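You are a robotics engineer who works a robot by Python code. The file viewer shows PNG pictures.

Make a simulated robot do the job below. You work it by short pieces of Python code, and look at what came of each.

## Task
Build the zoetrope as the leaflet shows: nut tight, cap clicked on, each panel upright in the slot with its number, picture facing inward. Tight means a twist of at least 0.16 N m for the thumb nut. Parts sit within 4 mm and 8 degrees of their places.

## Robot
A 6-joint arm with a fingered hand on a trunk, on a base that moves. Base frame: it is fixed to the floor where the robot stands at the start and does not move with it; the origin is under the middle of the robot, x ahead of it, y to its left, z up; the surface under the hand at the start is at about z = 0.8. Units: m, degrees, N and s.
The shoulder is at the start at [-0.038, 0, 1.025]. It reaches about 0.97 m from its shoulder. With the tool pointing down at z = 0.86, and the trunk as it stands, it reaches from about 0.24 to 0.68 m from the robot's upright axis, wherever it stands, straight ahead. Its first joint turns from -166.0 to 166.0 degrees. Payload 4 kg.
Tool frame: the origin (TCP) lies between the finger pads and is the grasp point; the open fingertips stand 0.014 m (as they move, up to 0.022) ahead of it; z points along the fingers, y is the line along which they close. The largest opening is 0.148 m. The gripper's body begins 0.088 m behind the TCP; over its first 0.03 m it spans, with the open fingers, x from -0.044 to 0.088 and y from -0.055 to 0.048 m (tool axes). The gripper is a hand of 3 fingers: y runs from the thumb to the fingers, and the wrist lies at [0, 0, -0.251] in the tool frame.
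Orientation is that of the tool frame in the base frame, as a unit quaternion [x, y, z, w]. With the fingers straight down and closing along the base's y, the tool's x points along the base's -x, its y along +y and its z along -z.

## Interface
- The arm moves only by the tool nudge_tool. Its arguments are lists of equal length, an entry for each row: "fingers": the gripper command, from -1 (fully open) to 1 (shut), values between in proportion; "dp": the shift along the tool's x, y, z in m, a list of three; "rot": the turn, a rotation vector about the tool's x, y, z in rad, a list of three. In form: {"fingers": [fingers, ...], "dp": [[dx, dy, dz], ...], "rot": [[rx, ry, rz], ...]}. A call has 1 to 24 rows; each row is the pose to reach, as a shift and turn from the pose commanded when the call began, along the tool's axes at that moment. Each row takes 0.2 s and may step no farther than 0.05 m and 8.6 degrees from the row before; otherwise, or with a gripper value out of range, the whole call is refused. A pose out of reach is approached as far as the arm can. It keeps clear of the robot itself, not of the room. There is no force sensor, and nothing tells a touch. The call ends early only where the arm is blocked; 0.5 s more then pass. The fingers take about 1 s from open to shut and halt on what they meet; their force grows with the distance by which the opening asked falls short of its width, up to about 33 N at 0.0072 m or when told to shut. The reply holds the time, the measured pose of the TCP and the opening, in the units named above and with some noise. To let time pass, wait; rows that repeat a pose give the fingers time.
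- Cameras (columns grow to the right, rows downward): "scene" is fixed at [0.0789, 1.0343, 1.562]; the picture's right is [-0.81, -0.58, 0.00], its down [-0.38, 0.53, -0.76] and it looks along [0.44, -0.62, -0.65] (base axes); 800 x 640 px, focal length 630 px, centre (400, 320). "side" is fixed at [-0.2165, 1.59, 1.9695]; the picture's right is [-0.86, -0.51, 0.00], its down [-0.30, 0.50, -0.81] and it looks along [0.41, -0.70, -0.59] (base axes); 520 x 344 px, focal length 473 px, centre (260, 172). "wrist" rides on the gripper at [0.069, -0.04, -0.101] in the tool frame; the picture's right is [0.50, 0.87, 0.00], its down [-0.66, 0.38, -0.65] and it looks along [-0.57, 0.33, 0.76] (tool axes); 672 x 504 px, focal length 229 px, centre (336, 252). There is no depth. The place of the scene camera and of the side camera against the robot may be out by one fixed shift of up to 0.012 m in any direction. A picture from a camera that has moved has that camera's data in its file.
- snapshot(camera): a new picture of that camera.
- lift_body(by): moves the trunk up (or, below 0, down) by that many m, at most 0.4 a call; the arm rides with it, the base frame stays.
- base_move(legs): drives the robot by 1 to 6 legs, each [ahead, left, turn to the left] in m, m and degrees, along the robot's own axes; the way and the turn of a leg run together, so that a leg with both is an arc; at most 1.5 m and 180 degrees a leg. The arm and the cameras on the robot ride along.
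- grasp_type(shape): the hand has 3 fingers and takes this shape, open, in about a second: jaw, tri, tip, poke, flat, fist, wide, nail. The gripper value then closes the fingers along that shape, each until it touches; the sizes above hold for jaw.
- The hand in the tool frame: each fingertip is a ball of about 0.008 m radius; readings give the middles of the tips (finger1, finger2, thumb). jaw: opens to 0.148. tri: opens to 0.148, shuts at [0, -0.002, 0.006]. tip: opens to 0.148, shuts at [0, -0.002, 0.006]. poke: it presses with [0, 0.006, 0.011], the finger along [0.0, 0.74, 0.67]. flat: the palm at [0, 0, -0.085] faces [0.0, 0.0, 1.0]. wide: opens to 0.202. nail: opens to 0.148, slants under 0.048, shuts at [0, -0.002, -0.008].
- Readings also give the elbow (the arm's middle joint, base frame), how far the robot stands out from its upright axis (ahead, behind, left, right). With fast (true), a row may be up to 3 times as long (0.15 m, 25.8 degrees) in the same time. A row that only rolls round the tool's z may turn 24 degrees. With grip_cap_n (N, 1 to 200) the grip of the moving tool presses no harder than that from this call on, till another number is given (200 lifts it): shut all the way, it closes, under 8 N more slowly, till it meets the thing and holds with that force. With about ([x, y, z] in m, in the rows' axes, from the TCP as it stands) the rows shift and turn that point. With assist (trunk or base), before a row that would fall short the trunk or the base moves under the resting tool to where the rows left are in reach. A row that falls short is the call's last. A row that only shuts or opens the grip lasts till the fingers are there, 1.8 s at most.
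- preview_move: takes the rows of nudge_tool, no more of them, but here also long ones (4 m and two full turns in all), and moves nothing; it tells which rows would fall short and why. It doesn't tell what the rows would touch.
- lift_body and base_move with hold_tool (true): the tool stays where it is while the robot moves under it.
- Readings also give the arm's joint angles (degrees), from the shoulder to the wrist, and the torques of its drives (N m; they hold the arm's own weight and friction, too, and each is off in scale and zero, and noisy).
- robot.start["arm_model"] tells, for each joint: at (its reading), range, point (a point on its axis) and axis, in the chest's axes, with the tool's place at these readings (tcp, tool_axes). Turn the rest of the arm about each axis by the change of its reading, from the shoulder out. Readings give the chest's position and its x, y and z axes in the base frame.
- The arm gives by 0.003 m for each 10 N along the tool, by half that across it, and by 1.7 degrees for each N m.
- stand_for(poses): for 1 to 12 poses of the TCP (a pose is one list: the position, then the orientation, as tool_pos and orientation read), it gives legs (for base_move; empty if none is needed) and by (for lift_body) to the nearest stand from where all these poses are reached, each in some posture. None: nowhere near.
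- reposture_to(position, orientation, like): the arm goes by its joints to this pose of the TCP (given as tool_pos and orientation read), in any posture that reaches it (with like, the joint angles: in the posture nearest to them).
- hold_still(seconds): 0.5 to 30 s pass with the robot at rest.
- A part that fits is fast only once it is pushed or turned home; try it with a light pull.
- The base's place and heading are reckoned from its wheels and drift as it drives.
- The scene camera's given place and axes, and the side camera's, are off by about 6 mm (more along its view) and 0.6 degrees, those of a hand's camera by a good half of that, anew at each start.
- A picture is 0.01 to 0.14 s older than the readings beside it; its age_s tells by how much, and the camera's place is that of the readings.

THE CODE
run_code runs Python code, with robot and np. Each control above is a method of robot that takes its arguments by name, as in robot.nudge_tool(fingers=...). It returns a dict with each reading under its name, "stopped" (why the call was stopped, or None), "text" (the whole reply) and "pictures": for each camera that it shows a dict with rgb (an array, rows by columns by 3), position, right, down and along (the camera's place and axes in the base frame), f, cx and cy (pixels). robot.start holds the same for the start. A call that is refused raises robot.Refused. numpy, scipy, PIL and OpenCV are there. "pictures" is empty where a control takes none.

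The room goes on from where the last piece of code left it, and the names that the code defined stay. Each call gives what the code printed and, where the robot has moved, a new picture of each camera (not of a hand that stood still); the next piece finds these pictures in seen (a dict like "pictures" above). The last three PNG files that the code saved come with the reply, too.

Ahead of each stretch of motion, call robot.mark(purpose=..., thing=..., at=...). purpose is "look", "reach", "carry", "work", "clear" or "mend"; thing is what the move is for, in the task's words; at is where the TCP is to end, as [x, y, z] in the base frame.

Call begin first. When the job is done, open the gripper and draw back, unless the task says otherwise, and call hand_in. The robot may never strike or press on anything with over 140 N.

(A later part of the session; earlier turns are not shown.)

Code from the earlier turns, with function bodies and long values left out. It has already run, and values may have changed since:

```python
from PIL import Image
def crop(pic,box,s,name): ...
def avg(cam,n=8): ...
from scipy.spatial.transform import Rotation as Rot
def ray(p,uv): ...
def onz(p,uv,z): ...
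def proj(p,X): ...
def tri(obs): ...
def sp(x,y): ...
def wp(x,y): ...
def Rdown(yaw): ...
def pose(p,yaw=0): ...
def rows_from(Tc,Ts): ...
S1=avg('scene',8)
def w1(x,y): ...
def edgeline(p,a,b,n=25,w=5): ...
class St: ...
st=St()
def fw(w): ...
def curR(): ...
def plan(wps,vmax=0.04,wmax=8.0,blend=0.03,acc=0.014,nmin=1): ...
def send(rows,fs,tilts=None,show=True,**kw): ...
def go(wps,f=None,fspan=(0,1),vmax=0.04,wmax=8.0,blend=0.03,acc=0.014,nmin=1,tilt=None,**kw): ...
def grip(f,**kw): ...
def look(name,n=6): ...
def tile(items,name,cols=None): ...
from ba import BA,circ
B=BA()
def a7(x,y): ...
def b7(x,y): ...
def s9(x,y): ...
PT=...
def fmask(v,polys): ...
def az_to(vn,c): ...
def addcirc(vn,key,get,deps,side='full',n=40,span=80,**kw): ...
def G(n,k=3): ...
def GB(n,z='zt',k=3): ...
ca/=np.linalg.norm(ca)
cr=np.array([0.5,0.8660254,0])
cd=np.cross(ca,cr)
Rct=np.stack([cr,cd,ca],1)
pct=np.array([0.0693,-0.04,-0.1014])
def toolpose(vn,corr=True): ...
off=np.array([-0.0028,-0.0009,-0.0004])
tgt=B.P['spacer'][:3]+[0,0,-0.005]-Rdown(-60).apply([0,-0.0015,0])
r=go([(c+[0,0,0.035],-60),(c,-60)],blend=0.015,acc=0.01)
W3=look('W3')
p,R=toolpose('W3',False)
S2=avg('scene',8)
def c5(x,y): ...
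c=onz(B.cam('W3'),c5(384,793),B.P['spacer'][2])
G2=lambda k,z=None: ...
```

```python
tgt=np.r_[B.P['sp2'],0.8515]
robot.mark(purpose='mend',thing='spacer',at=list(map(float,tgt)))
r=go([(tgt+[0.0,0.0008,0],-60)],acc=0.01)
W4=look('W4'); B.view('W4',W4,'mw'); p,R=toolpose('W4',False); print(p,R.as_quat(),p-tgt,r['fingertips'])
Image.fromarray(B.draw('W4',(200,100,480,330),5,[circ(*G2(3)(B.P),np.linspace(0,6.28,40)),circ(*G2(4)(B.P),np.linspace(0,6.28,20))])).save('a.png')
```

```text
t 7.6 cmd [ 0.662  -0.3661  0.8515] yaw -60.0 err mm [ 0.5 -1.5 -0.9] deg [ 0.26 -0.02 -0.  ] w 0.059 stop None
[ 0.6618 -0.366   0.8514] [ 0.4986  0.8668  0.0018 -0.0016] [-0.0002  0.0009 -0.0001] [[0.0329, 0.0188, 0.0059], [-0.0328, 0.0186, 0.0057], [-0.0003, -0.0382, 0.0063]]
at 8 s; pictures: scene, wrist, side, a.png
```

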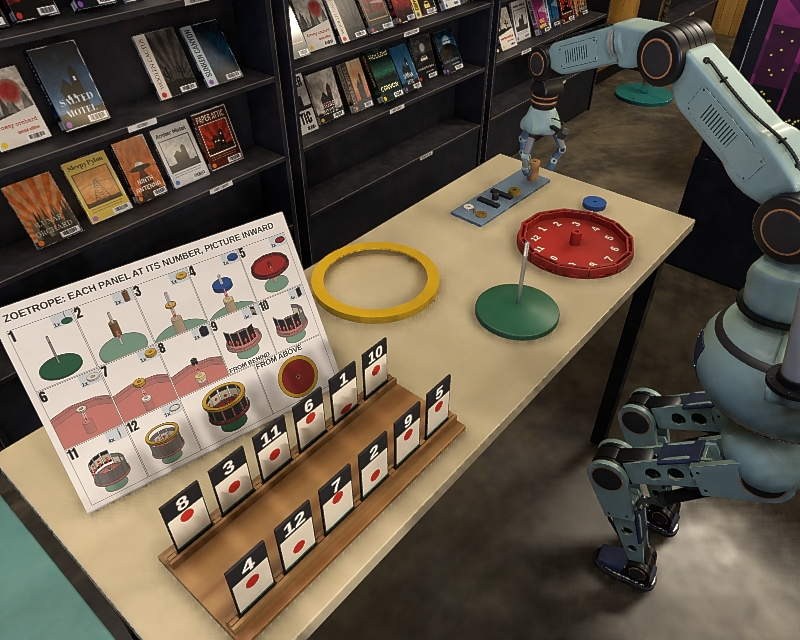

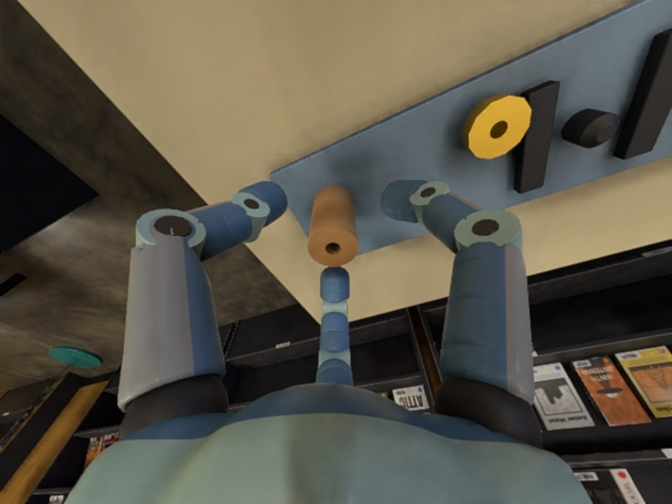

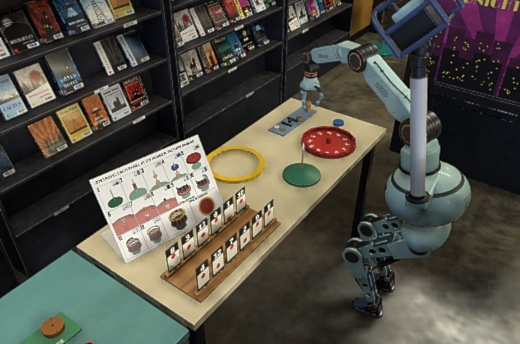

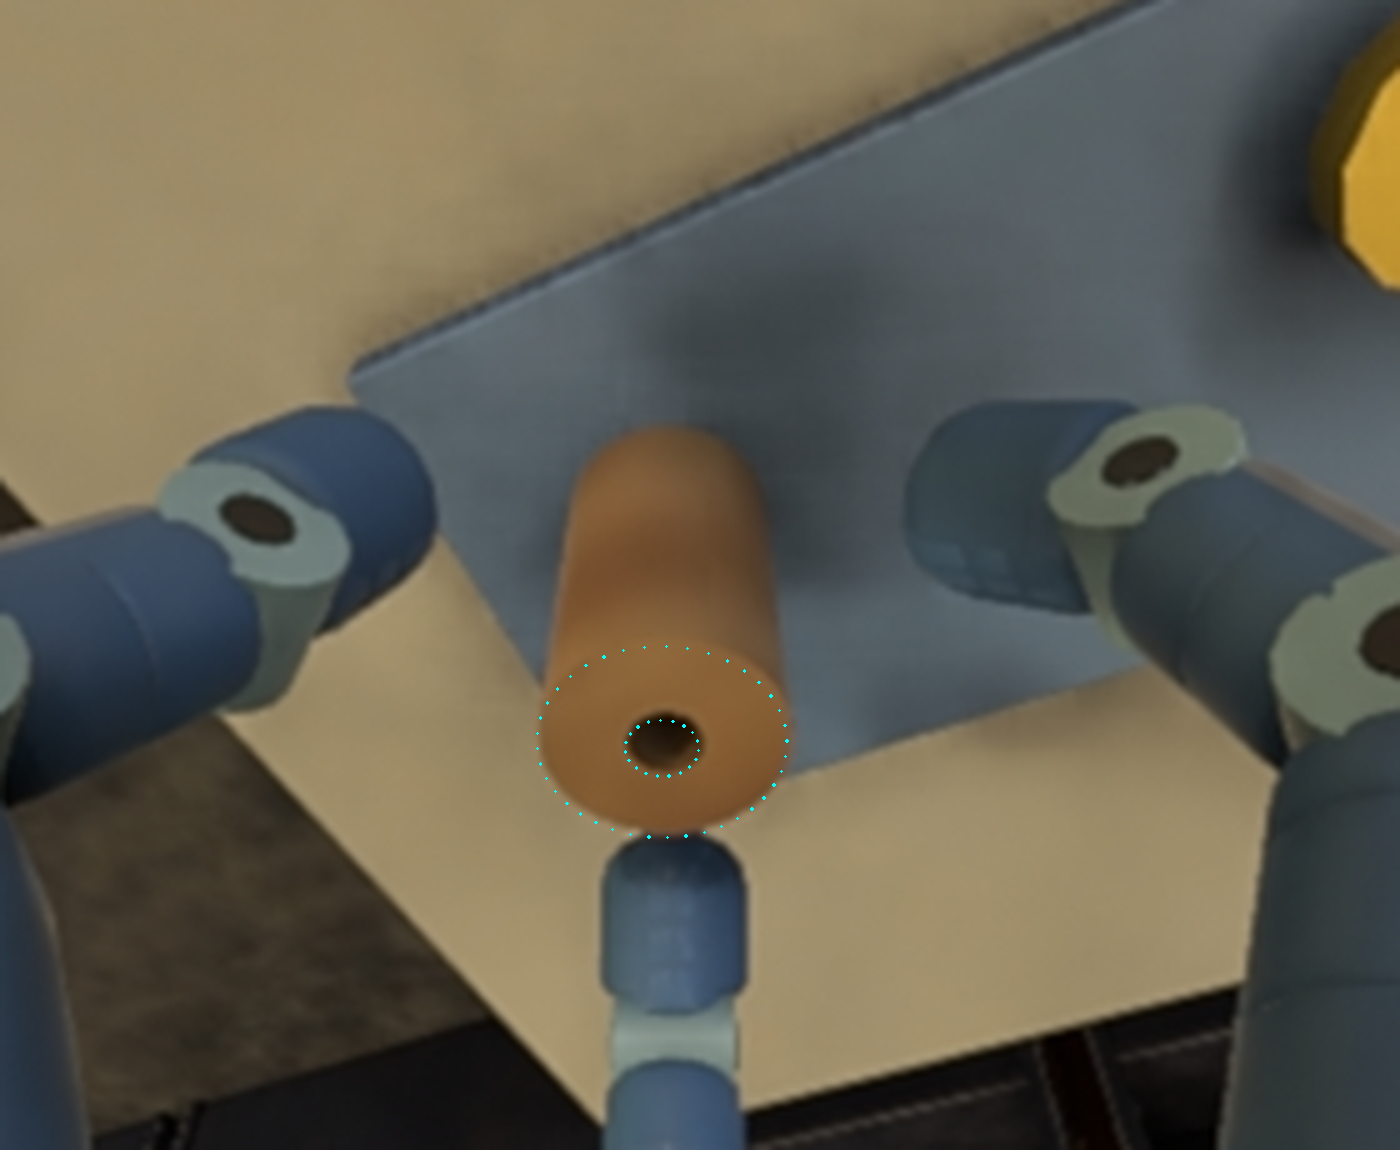

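```python
robot.mark(purpose='reach',thing='spacer',at=list(map(float,st.p)))
r=grip(1.0,grip_cap_n=12); print(r['fingertips'])
W5=look('W5'); B.view('W5',W5,'mw')
Image.fromarray(B.draw('W5',(200,100,480,330),5,[circ(*G2(3)(B.P),np.linspace(0,6.28,40)),circ(*G2(4)(B.P),np.linspace(0,6.28,20))])).save('a.png')
if 0.02<r['width']<0.032:
    bx,by=B.P['base'][:2]
    robot.mark(purpose='carry',thing='spacer',at=[bx,by,1.05])
    r=go([(st.p+[0,0,0.08],-60),((bx+0.03,by-0.08,1.055),-8),((bx,by,1.05),0)],blend=[0.05,0.06]); print(r['fingertips'])
    W6=look('W6'); B.view('W6',W6,'mw'); S6=avg('scene',10); B.view('S6',S6,'ms',noise=None)
    crop(W6,(200,60,480,300),5,'b.png'); crop(S6,(470,130,590,350),5,'c.png')
```

```text
t 9.5 cmd [ 0.662  -0.3661  0.8515] yaw -60.0 err mm [ 0.6 -1.3 -0.9] deg [ 0.26 -0.02 -0.  ] w 0.0217 stop None
[[0.0156, 0.0092, 0.0049], [-0.0182, 0.0107, 0.0063], [0.0005, -0.0171, 0.0058]]
t 13.9 cmd [0.4441 0.1347 1.05  ] yaw -0.0 err mm [-0.2  0.7 -0.6] deg [0.11 0.11 0.  ] w 0.021 stop None
[[0.0152, 0.0093, 0.0052], [-0.0184, 0.0101, 0.0062], [0.0, -0.0153, 0.0064]]
at 14 s; pictures: scene, wrist, side, a.png, b.png, c.png
```

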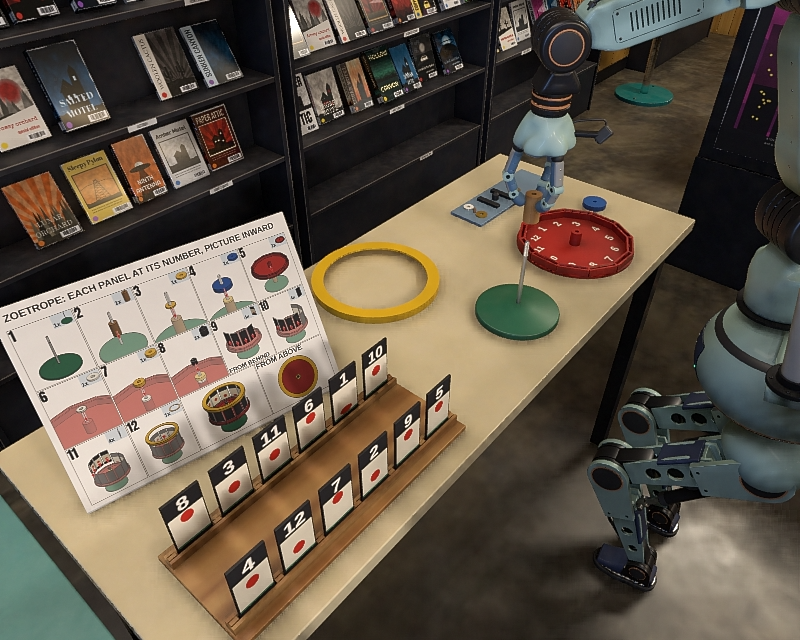

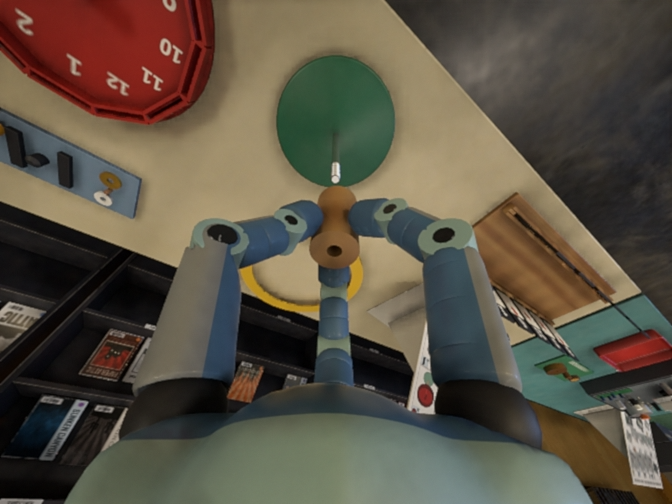

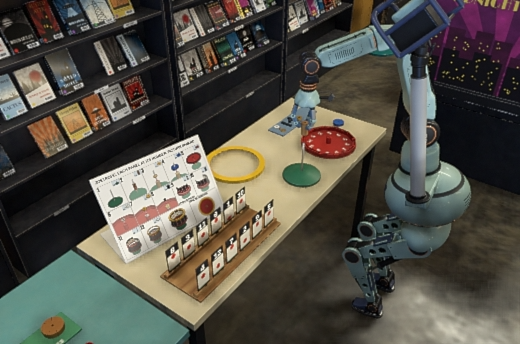

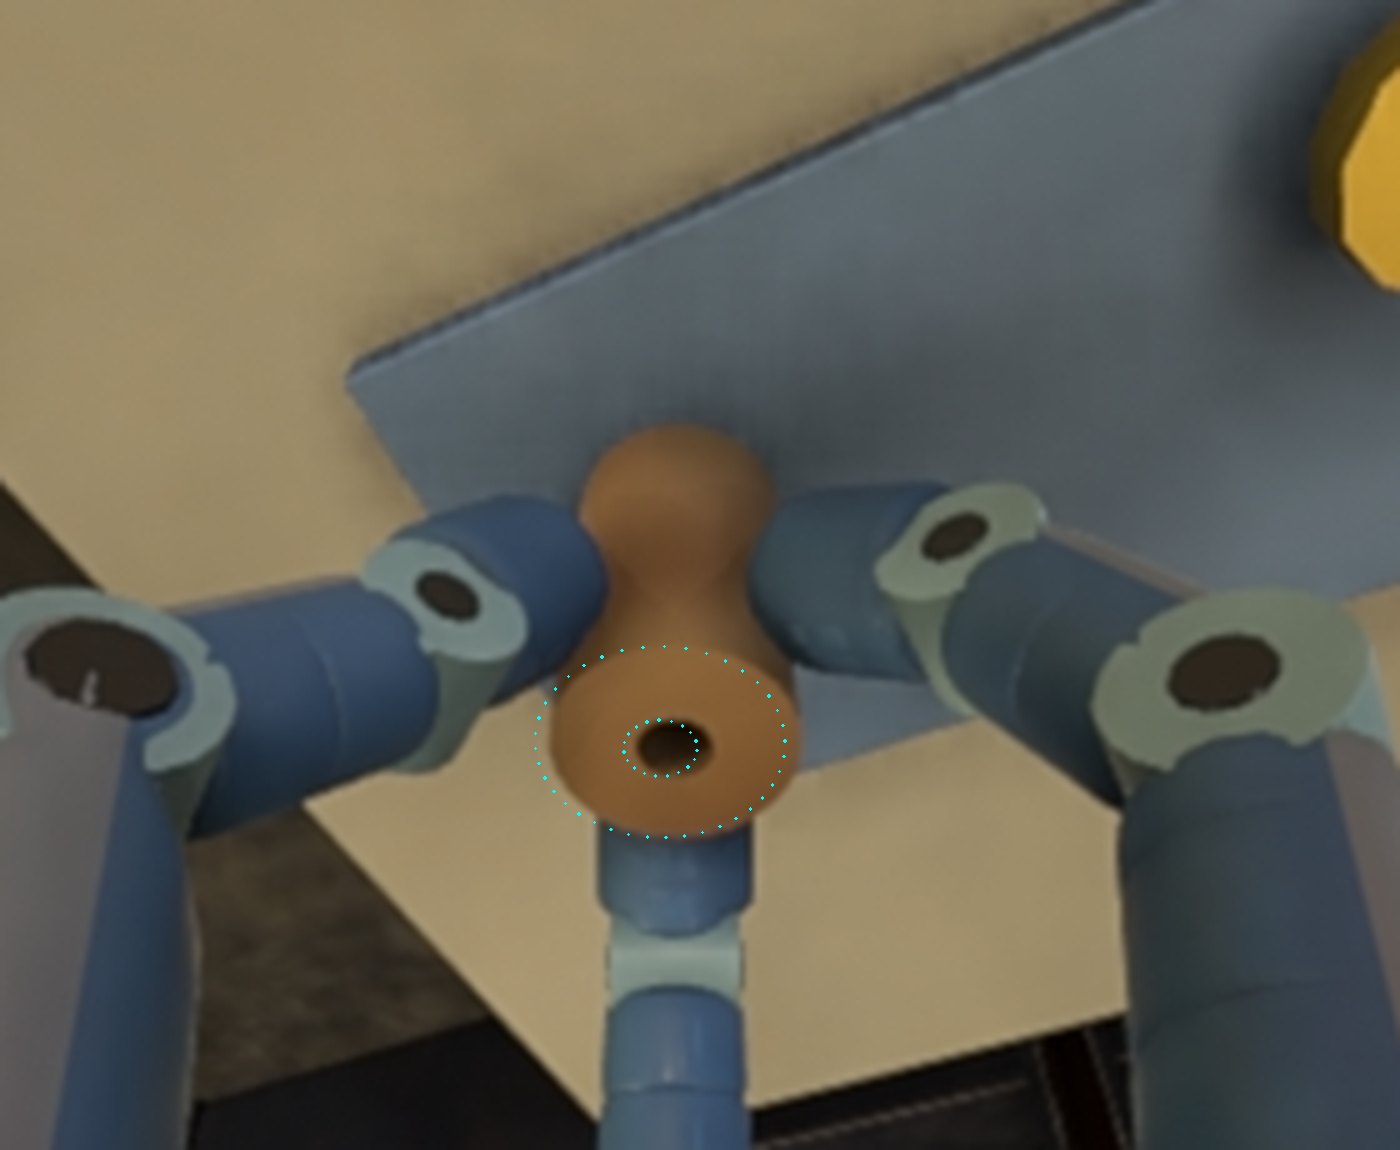

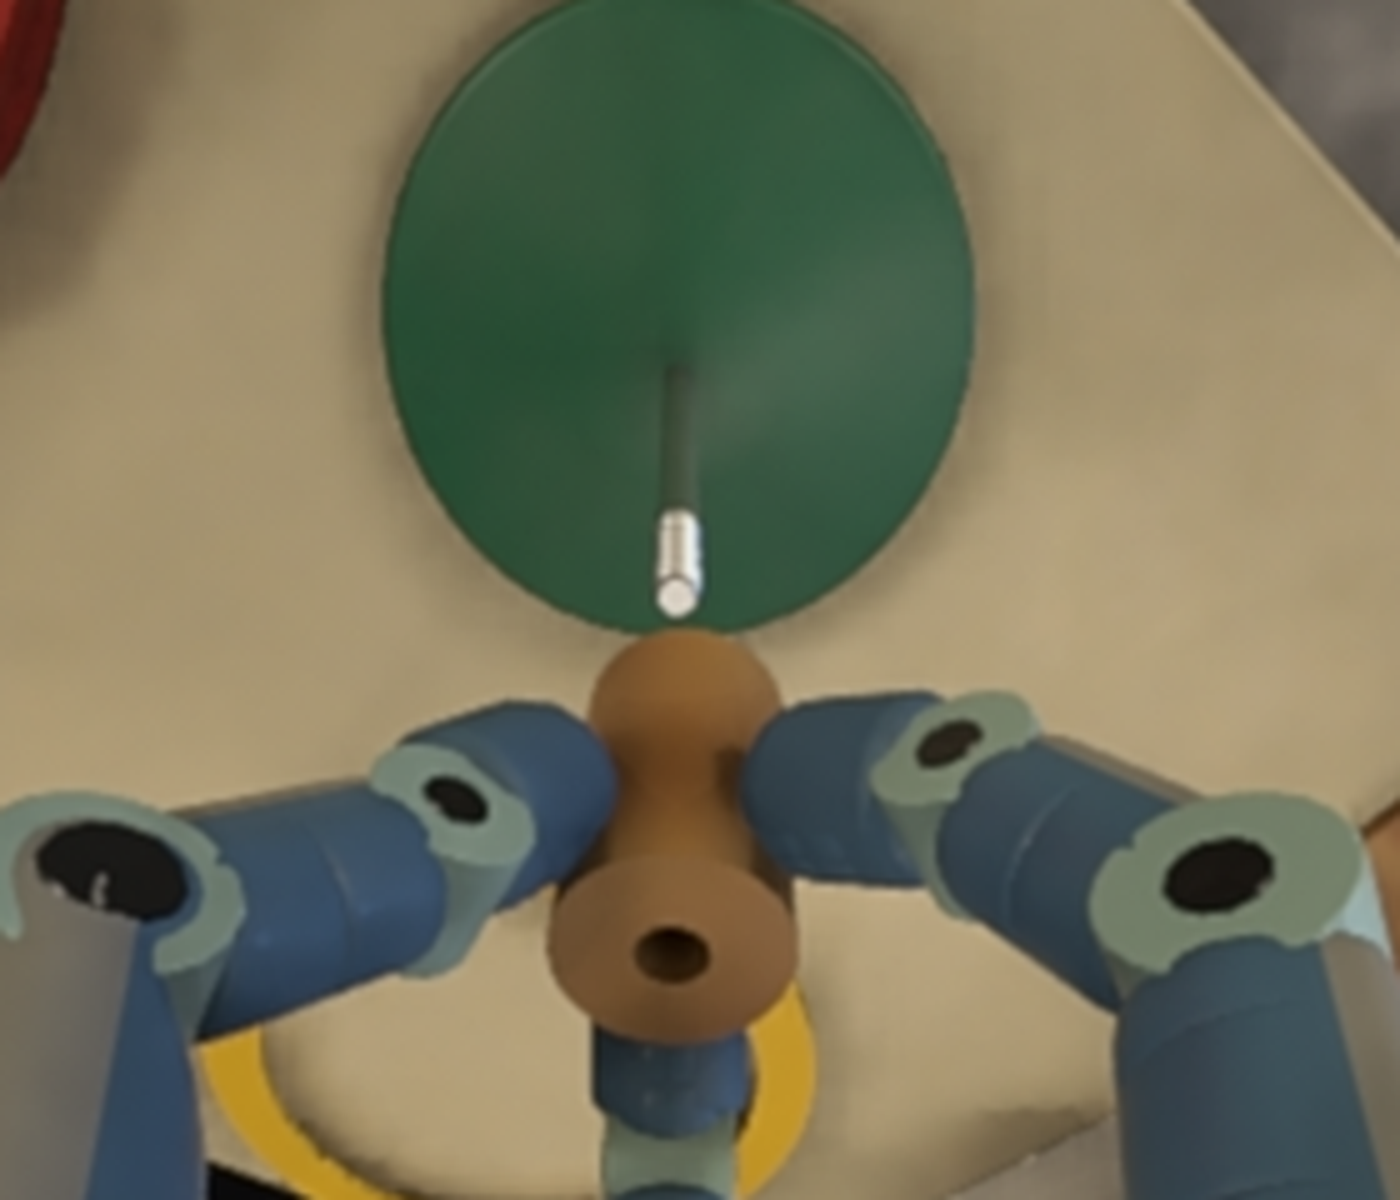

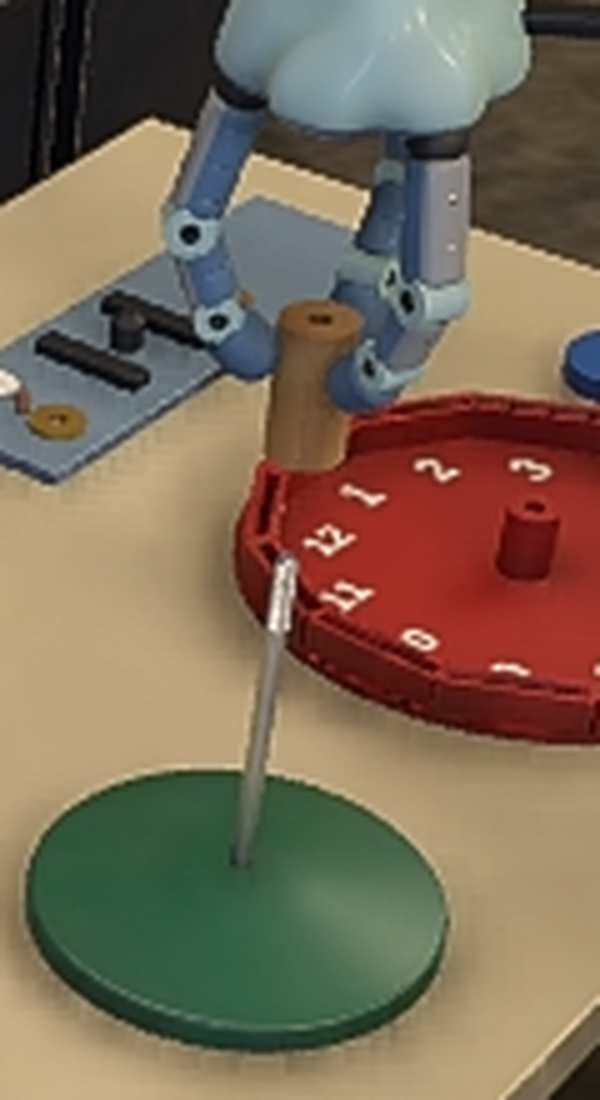

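```python
def basis(ax):
    ax=ax/np.linalg.norm(ax); e1=np.array([1.,0,0])-ax[0]*ax; e1/=np.linalg.norm(e1); return ax,e1,np.cross(ax,e1)
def hc(name,dz,r):
    # circle of a held round part: P[name]=(x,y,z of top centre, slope x, slope y); dz below the top
    def f(P,t):
        q=P[name]; ax,e1,e2=basis(np.array([q[3],q[4],1.])); rr=r(P) if callable(r) else r; d=dz(P) if callable(dz) else dz
        return q[:3]-ax*d+rr*(np.cos(t)[:,None]*e1+np.sin(t)[:,None]*e2)
    return f
def addh(vn,key,name,dz,r,side='full',n=30,span=80,deps=(),**kw):
    a0=az_to(vn,B.P[name]); s_=np.radians(span)
    t={'full':np.linspace(0,2*np.pi,n,endpoint=False),'far':a0+np.pi+np.linspace(-s_,s_,n),'near':a0+np.linspace(-s_,s_,n)}[side]
    B.curve(vn,key,hc(name,dz,r),[name]+list(deps),t,**kw)
def addsides(vn,key,axis,r,deps,t,**kw):
    cp=B.cam(vn)['position']
    for sg in (1,-1):
        def f(P,t,sg=sg):
            A,ax=axis(P); rr=r(P) if callable(r) else r
            d=cp-A; d=d-ax*(d@ax); L=np.linalg.norm(d); d/=L; n=np.cross(ax,d); c=rr/L
            return A+rr*(c*d+sg*np.sqrt(1-c*c)*n)+t[:,None]*ax
        B.curve(vn,key+str(sg),f,deps,t,**kw)
def hax(name): return lambda P:(P[name][:3],basis(np.array([P[name][3],P[name][4],1.]))[0])
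B.add('rsh',[0.0035,0.0035,0.003])
shax=lambda P:(np.array([P['base'][0],P['base'][1],0.]),np.array([0,0,1.]))
def addbase(v,w=4,**kw):
    addcirc(v,'base_f',G('base'),['base'],'far',w=w,**kw); addcirc(v,'base_n',GB('base'),['base','zt'],'near',w=w,span=60,**kw)
# W4: more tray features
addcirc('W4','spo',G2(3),['spacer','sp2'],'far',w=3); addcirc('W4','spi',G2(4),['spacer','sp2'],'full',n=16,w=3); addcirc('W4','spb',G2(3,'ztray'),['spacer','sp2','ztray'],'near',n=16,w=3,span=70)
addcirc('W4','nuto',G('nut'),['nut'],'full',w=3,pol=B.obs[('W2','nuto')]['pol']); addcirc('W4','nuti',G('nut',4),['nut'],'full',n=16,w=3,pol=B.obs[('W2','nuti')]['pol'])
addbase('W6',keep=lambda uv:~((uv[:,1]>175)&(abs(uv[:,0]-336)<25)))
addcirc('W6','whiteo',G('white'),['white'],'full',n=20,w=3,pol=B.obs[('W2','whiteo')]['pol']); addcirc('W6','brasso',G('brass'),['brass'],'full',n=20,w=3,pol=B.obs[('W1','brasso')]['pol'])
def b5(x,y): return (200+x/5,60+y/5)
tipfn=lambda P:np.array([[P['base'][0],P['base'][1],P['ztip'][0]]])
B.point('W6','tip',b5(677,596),0.3,fn=tipfn,deps=['base','ztip'])
addsides('S','sh',shax,lambda P:P['rsh'][0],['base','rsh'],np.linspace(0.84,0.92,16),w=1.5)
addsides('S','sht',shax,lambda P:P['rsh'][1],['base','rsh'],np.linspace(0.935,0.957,8),w=1.5)
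addsides('W6','sht',shax,lambda P:P['rsh'][2],['base','rsh'],np.linspace(0.935,0.955,8),w=2.5)
B.add('h6',[B.P['base'][0],B.P['base'][1],1.0545,0,0],[0.01,0.01,0.003,0.05,0.05])
rs=lambda P:P['spacer'][3]; hs=lambda P:P['spacer'][2]-P['ztray'][0]
addh('W6','hi','h6',0,lambda P:P['spacer'][4],n=16,deps=['spacer'],w=4)
addh('W6','ho','h6',0,rs,'far',deps=['spacer'],w=4,span=85)
addh('W6','hb','h6',hs,rs,'near',deps=['spacer','ztray'],w=4,span=70)
addh('S6','hb','h6',hs,rs,'near',deps=['spacer','ztray'],w=2,n=10,span=60)
addh('S6','ho','h6',0,rs,'far',deps=['spacer'],w=2,n=10,span=70)
addsides('S6','hs',hax('h6'),rs,['h6','spacer'],np.linspace(-0.046,-0.03,6),w=2)
B.run(ws=(None,None,2,1.5)); B.report(['mw','n_W6','zt','ztray','base','ztip','rsh','spacer','h6'],keys=[k for k in B.obs if k[0] in('W4','W6','S6') or 'sh' in k[1]])
h=B.P['h6']; print('bottom - shaft mm',1000*(h[:2]-h[3:]*0.05-B.P['base'][:2]),'top',1000*(h[:2]-B.P['base'][:2]), toolpose('W6')[0],toolpose('W6',False)[0])
Image.fromarray(B.draw('W6',(260,130,420,280),8)).save('a.png'); Image.fromarray(B.draw('S6',(500,175,570,310),9)).save('b.png')
```

```text
mw [ 0.65 -1.85  0.01 -1.72 -3.14  1.7 ] +- [1.21 1.58 1.65 1.31 2.17 2.38]
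n_W6 [ 0.5  -0.5  -0.24 -0.23 -1.29 -0.26] +- [0.36 0.35 0.3  1.12 1.13 1.14]
zt [800.04] +- [2.08]
ztray [805.5] +- [2.04]
base [443.02 135.21 809.81  79.62] +- [1.5  1.2  2.06 0.21]
ztip [961.91] +- [2.05]
rsh [3.97 3.39 3.64] +- [0.22 0.29 0.14]
spacer [ 665.48 -337.16  855.62   13.75    4.1 ] +- [1.24 1.46 2.   0.08 0.05]
h6 [ 444.19  135.13 1055.4    38.84  -18.79] +- [1.51 1.24 1.95 5.4  3.8 ]
W4/spo:37|0.08  W4/spi:16|0.08  W4/spb:16|0.08  W4/nuto:40|0.24  W4/nuti:16|0.14  W6/base_f:25|0.05  W6/base_n:40|0.33  W6/whiteo:20|0.16  W6/brasso:18|0.46  W6/tip:2|0.30  S/sh1:15|0.24  S/sh-1:16|0.24  S/sht1:7|0.36  S/sht-1:8|0.18  W6/sht1:8|0.23  W6/sht-1:8|0.15  W6/hi:16|0.07  W6/ho:29|0.14  W6/hb:27|0.11  S6/hb:8|0.07  S6/ho:9|0.05  S6/hs1:5|0.24  S6/hs-1:6|0.19
bottom - shaft mm [-0.7743  0.8608] top [ 1.1675 -0.0788] [0.4435 0.1354 1.0501] [0.443  0.1359 1.0503]
at 14 s; pictures: a.png, b.png
```

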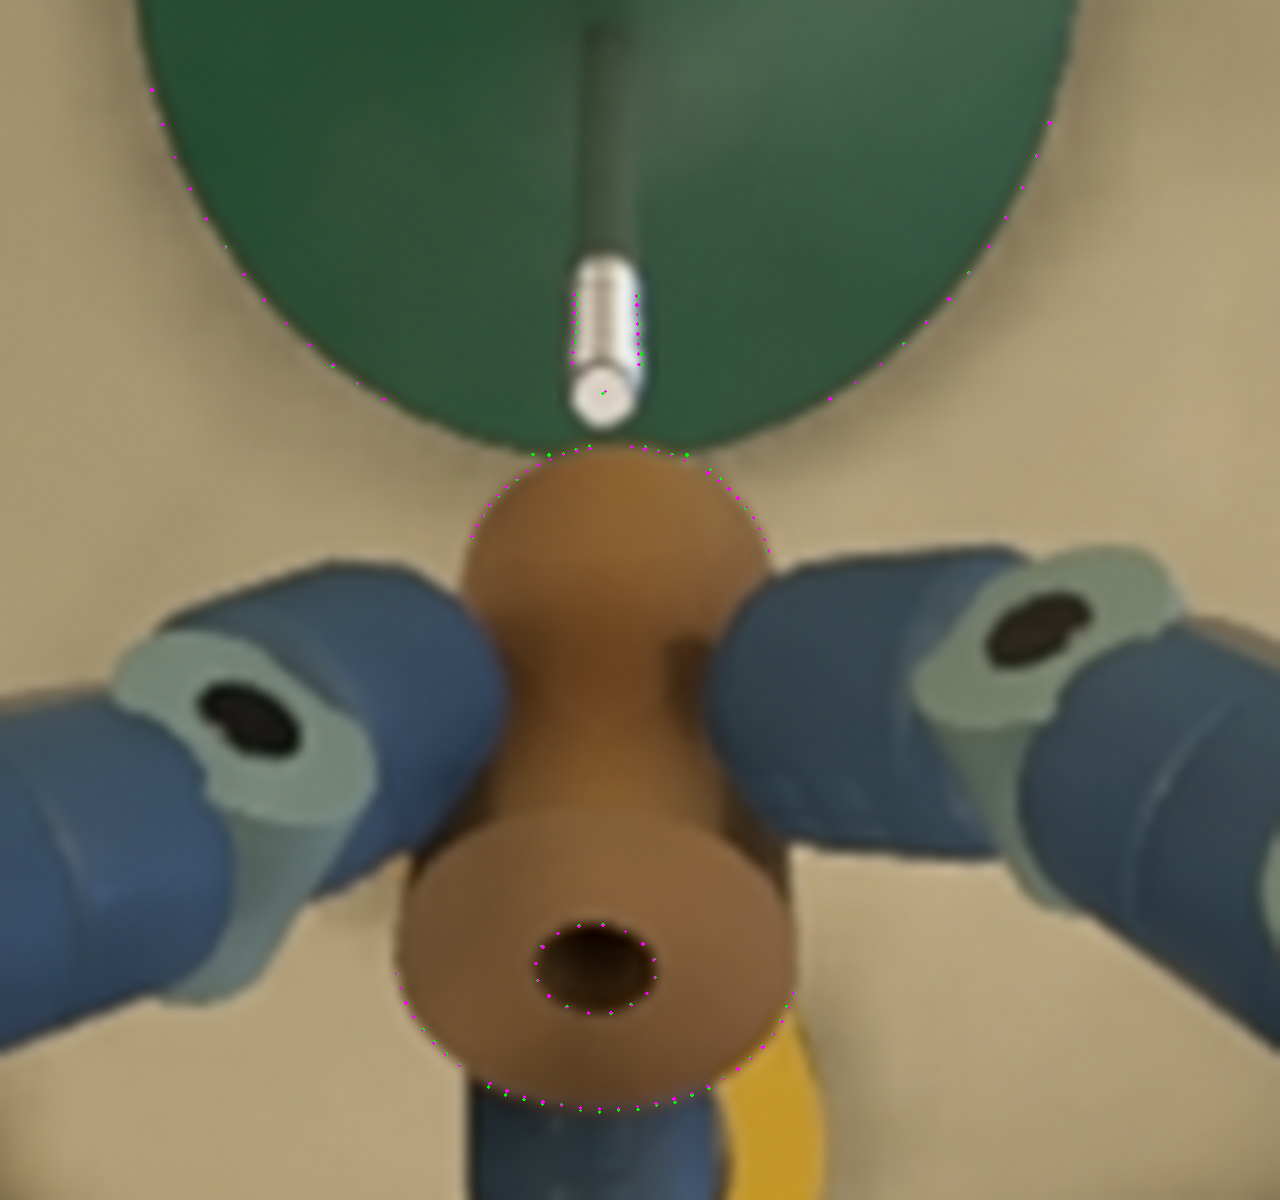

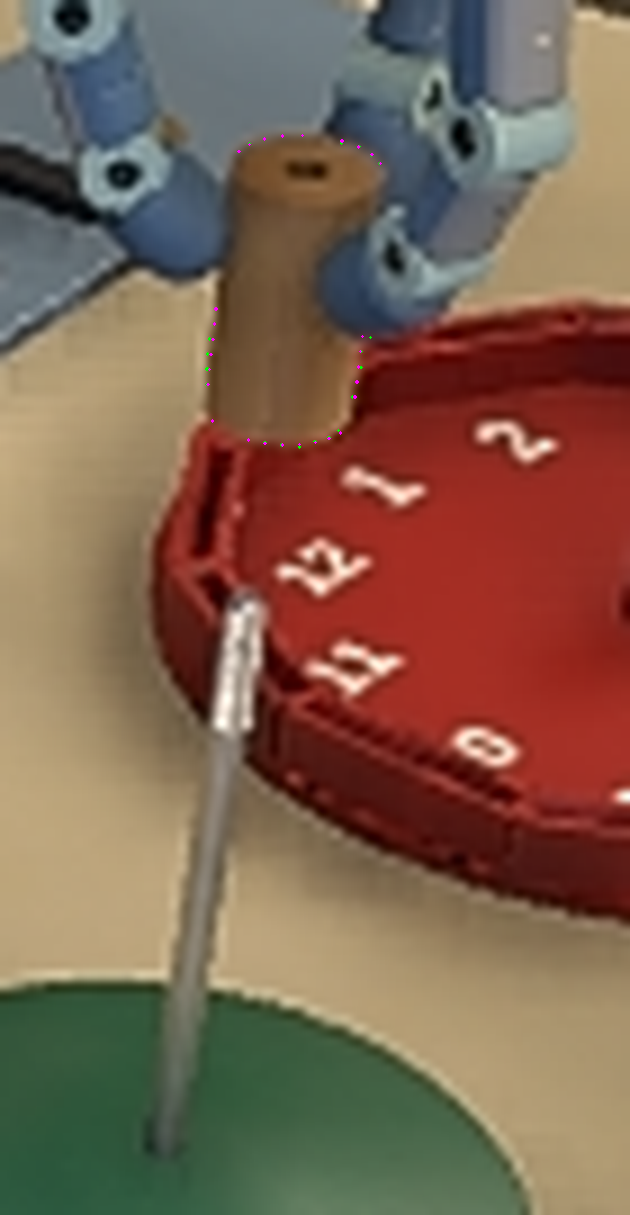

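```python
for k in [('W6','base_n'),('W0','base_n')]: B.obs.pop(k,None)
for v in ('W6','W0'): addcirc(v,'base_t',G('base'),['base'],'near',w=3,span=70,sig=1.0)
B.run(ws=(1.5,1.5)); B.report(['mw','zt','base','ztip','h6'],keys=[k for k in B.obs if 'base' in k[1]])
def aim(h,depth,zb,xy=None,level=1.0):
    """command that puts the bore's lower mouth over the shaft at height zb, part level"""
    ax=basis(np.array([h[3],h[4],1.]))[0]; Pb=h[:3]-ax*depth
    dR=Rot.from_rotvec(np.cross(ax,[0,0,1.])*level)
    T=np.r_[B.P['base'][:2] if xy is None else xy,zb]
    print('mouth off mm',np.round(1000*(Pb-T),2),'lean deg',np.round(np.degrees(h[3:5]),2))
    return T+dR.apply(st.p-Pb),dR*st.tilt
p,tl=aim(B.P['h6'],0.05,B.P['ztip'][0]+0.006)
robot.mark(purpose='carry',thing='spacer',at=list(map(float,p)))
r=go([(p,0)],tilt=tl,acc=0.01)
W7=look('W7'); B.view('W7',W7,'mw'); S7=avg('scene',10); B.view('S7',S7,'ms',noise=None)
def fit_spacer(w,s,hn,z0):
    B.add(hn,[B.P['base'][0],B.P['base'][1],z0,0,0],[0.01,0.01,0.003,0.05,0.05])
    addh(w,'hi',hn,0,lambda P:P['spacer'][4],n=16,deps=['spacer'],w=4)
    addh(w,'ho',hn,0,rs,'far',deps=['spacer'],w=4,span=85)
    addh(w,'hb',hn,hs,rs,'near',deps=['spacer','ztray'],w=4,span=70)
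    addh(s,'hb',hn,hs,rs,'near',deps=['spacer','ztray'],w=2,n=10,span=60)
    addh(s,'ho',hn,0,rs,'far',deps=['spacer'],w=2,n=10,span=70)
    addsides(s,'hs',hax(hn),rs,[hn,'spacer'],np.linspace(-0.046,-0.03,6),w=2)
fit_spacer('W7','S7','h7',B.P['ztip'][0]+0.056)
addcirc('W7','base_f',G('base'),['base'],'far',w=3,keep=lambda uv:~((uv[:,1]>160)&(abs(uv[:,0]-336)<25)))
addcirc('W7','base_t',G('base'),['base'],'near',w=3,span=70,sig=1.0)
addcirc('W7','whiteo',G('white'),['white'],'full',n=20,w=3,pol=B.obs[('W2','whiteo')]['pol']); addcirc('W7','brasso',G('brass'),['brass'],'full',n=20,w=3,pol=B.obs[('W1','brasso')]['pol'])
addsides('W7','sht',shax,lambda P:P['rsh'][2],['base','rsh'],np.linspace(0.925,0.935,5),w=2.5)
B.run(ws=(None,None,2,1.5)); B.report(['mw','n_W7','zt','base','ztip','h7'],keys=[k for k in B.obs if k[0] in('W7','S7')])
aim(B.P['h7'],0.05,B.P['ztip'][0])
Image.fromarray(B.draw('W7',(260,130,420,280),8)).save('a.png'); Image.fromarray(B.draw('S7',(500,175,570,310),9)).save('b.png')
```

```text
mw [ 0.61 -1.64  0.03 -1.45 -3.24  1.72] +- [1.21 1.58 1.65 1.32 2.17 2.38]
zt [799.61] +- [2.09]
base [443.18 135.21 809.98  79.54] +- [1.5  1.2  2.06 0.21]
ztip [962.01] +- [2.05]
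h6 [ 444.4   135.18 1055.49   39.57  -18.47] +- [1.52 1.24 1.95 5.43 3.82]
W0/base_f:40|0.07  W1/base_f:39|0.06  W1/base_n:40|0.08  S/base_f:39|0.08  S/base_n:40|0.07  W6/base_f:25|0.05  W6/base_t:40|0.10  W0/base_t:40|0.15
mouth off mm [-0.75  0.89 37.53] lean deg [ 2.27 -1.06]
t 15.1 cmd [0.4431 0.1346 1.0125] yaw 0.0 err mm [-2.3 -0.3  1.1] deg [ 0.26 -0.03  0.01] w 0.021 stop None
mw [ 0.79 -1.    0.06 -1.69 -3.66  1.74] +- [1.16 1.4  1.42 1.25 2.02 2.22]
n_W7 [-0.08  0.29  0.42  0.18 -0.42 -0.96] +- [0.3  0.29 0.28 1.07 1.12 0.99]
zt [799.92] +- [1.75]
base [443.66 135.31 810.35  79.49] +- [1.41 1.17 1.71 0.2 ]
ztip [962.35] +- [1.74]
h7 [ 442.06  135.31 1017.54   -6.07    7.76] +- [1.45 1.21 1.63 5.11 3.81]
W7/hi:16|0.08  W7/ho:28|0.10  W7/hb:30|0.11  S7/hb:10|0.18  S7/ho:10|0.10  S7/hs1:5|0.46  S7/hs-1:2|0.97  W7/base_f:27|0.06  W7/base_t:38|0.13  W7/whiteo:20|0.09  W7/brasso:17|0.50  W7/sht1:5|0.10  W7/sht-1:5|0.16
mouth off mm [-1.3  -0.39  5.19] lean deg [-0.35  0.44]
at 15 s; pictures: scene, wrist, side, a.png, b.png
```

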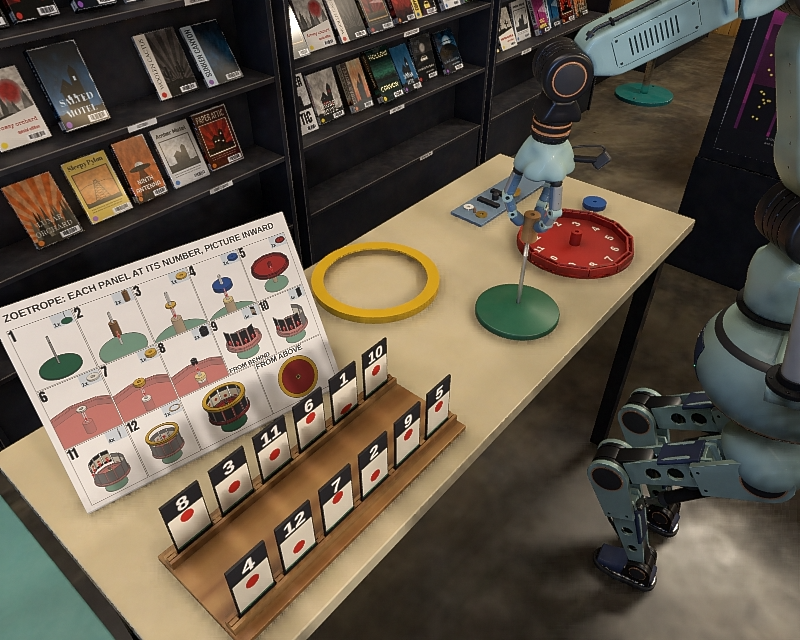

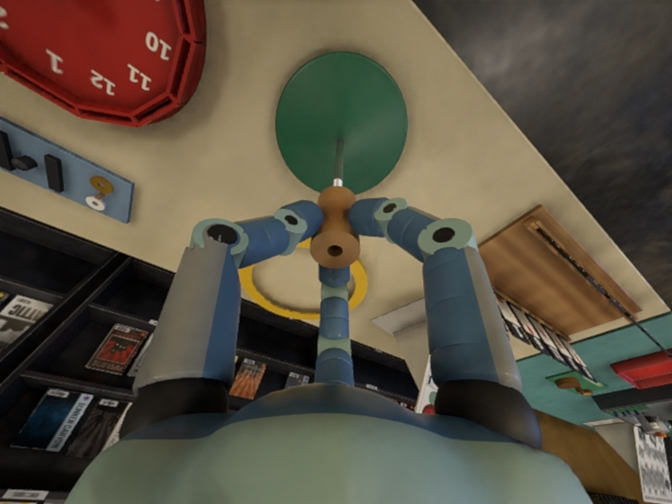

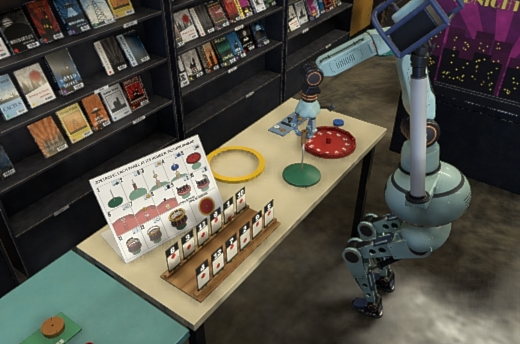

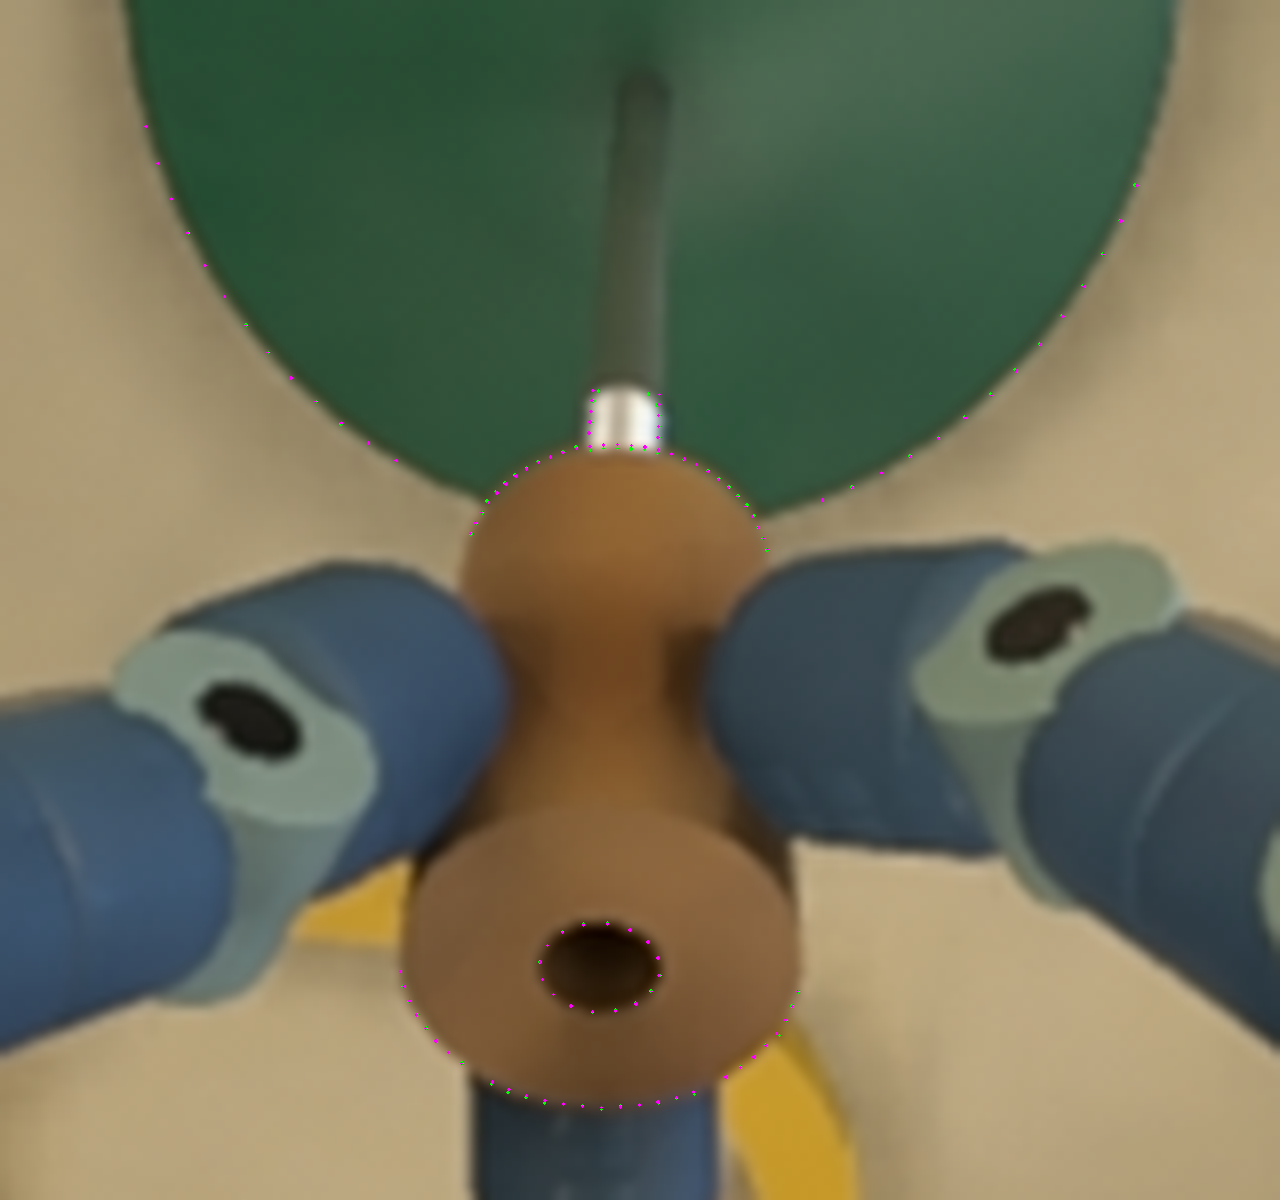

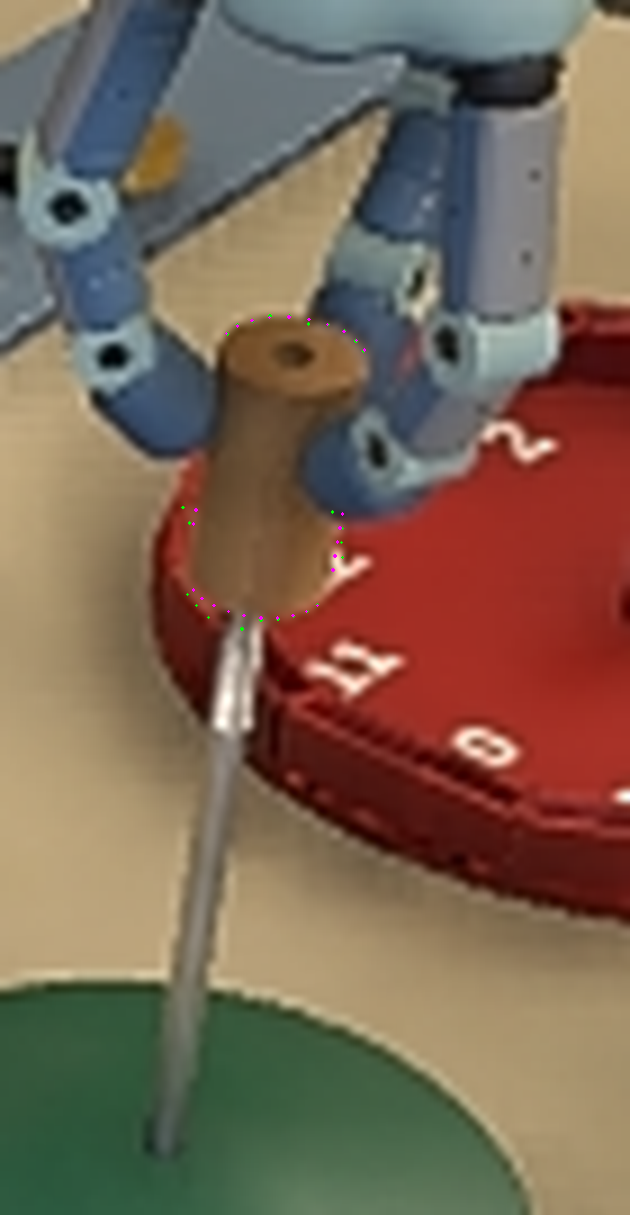

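```python
print(toolpose('W7')[0]-st.p,toolpose('W7',False)[0]-st.p)
p,tl=aim(B.P['h7'],0.05,B.P['ztip'][0]+0.003,level=0)
robot.mark(purpose='carry',thing='spacer',at=[float(p[0]),float(p[1]),0.882])
rows=np.array([np.r_[p+[0,0,dz],0] for dz in (0,-0.002,-0.005,-0.009,-0.015)])
r=send(rows,[1]*len(rows)); print(r['fingertips'],r['joint torques'])
W8=look('W8'); B.view('W8',W8,'mw'); S8=avg('scene',10); B.view('S8',S8,'ms',noise=None)
print(toolpose('W8',False)[0]-st.p)
tile([(W7,(280,150,400,280),6),(W8,(280,150,400,280),6)],'a.png'); tile([(S7,(500,175,570,310),6),(S8,(500,175,570,310),6)],'b.png')
```

```text
[-0.002   0.0002 -0.0006] [-0.002  -0.0001 -0.001 ]
mouth off mm [-1.3  -0.39  2.19] lean deg [-0.35  0.44]
t 16.6 cmd [0.4444 0.135  0.9953] yaw 0.0 err mm [-2.3 -0.7 -1.5] deg [0.26 0.09 0.  ] w 0.0211 stop None
[[0.0158, 0.0096, 0.0046], [-0.0174, 0.0109, 0.0062], [0.0002, -0.0153, 0.005]] [-0.94, -18.91, 0.05, -6.66, -0.1, 0.01, -0.08]
[-0.0017 -0.0004 -0.0016]
at 17 s; pictures: scene, wrist, side, a.png, b.png
```

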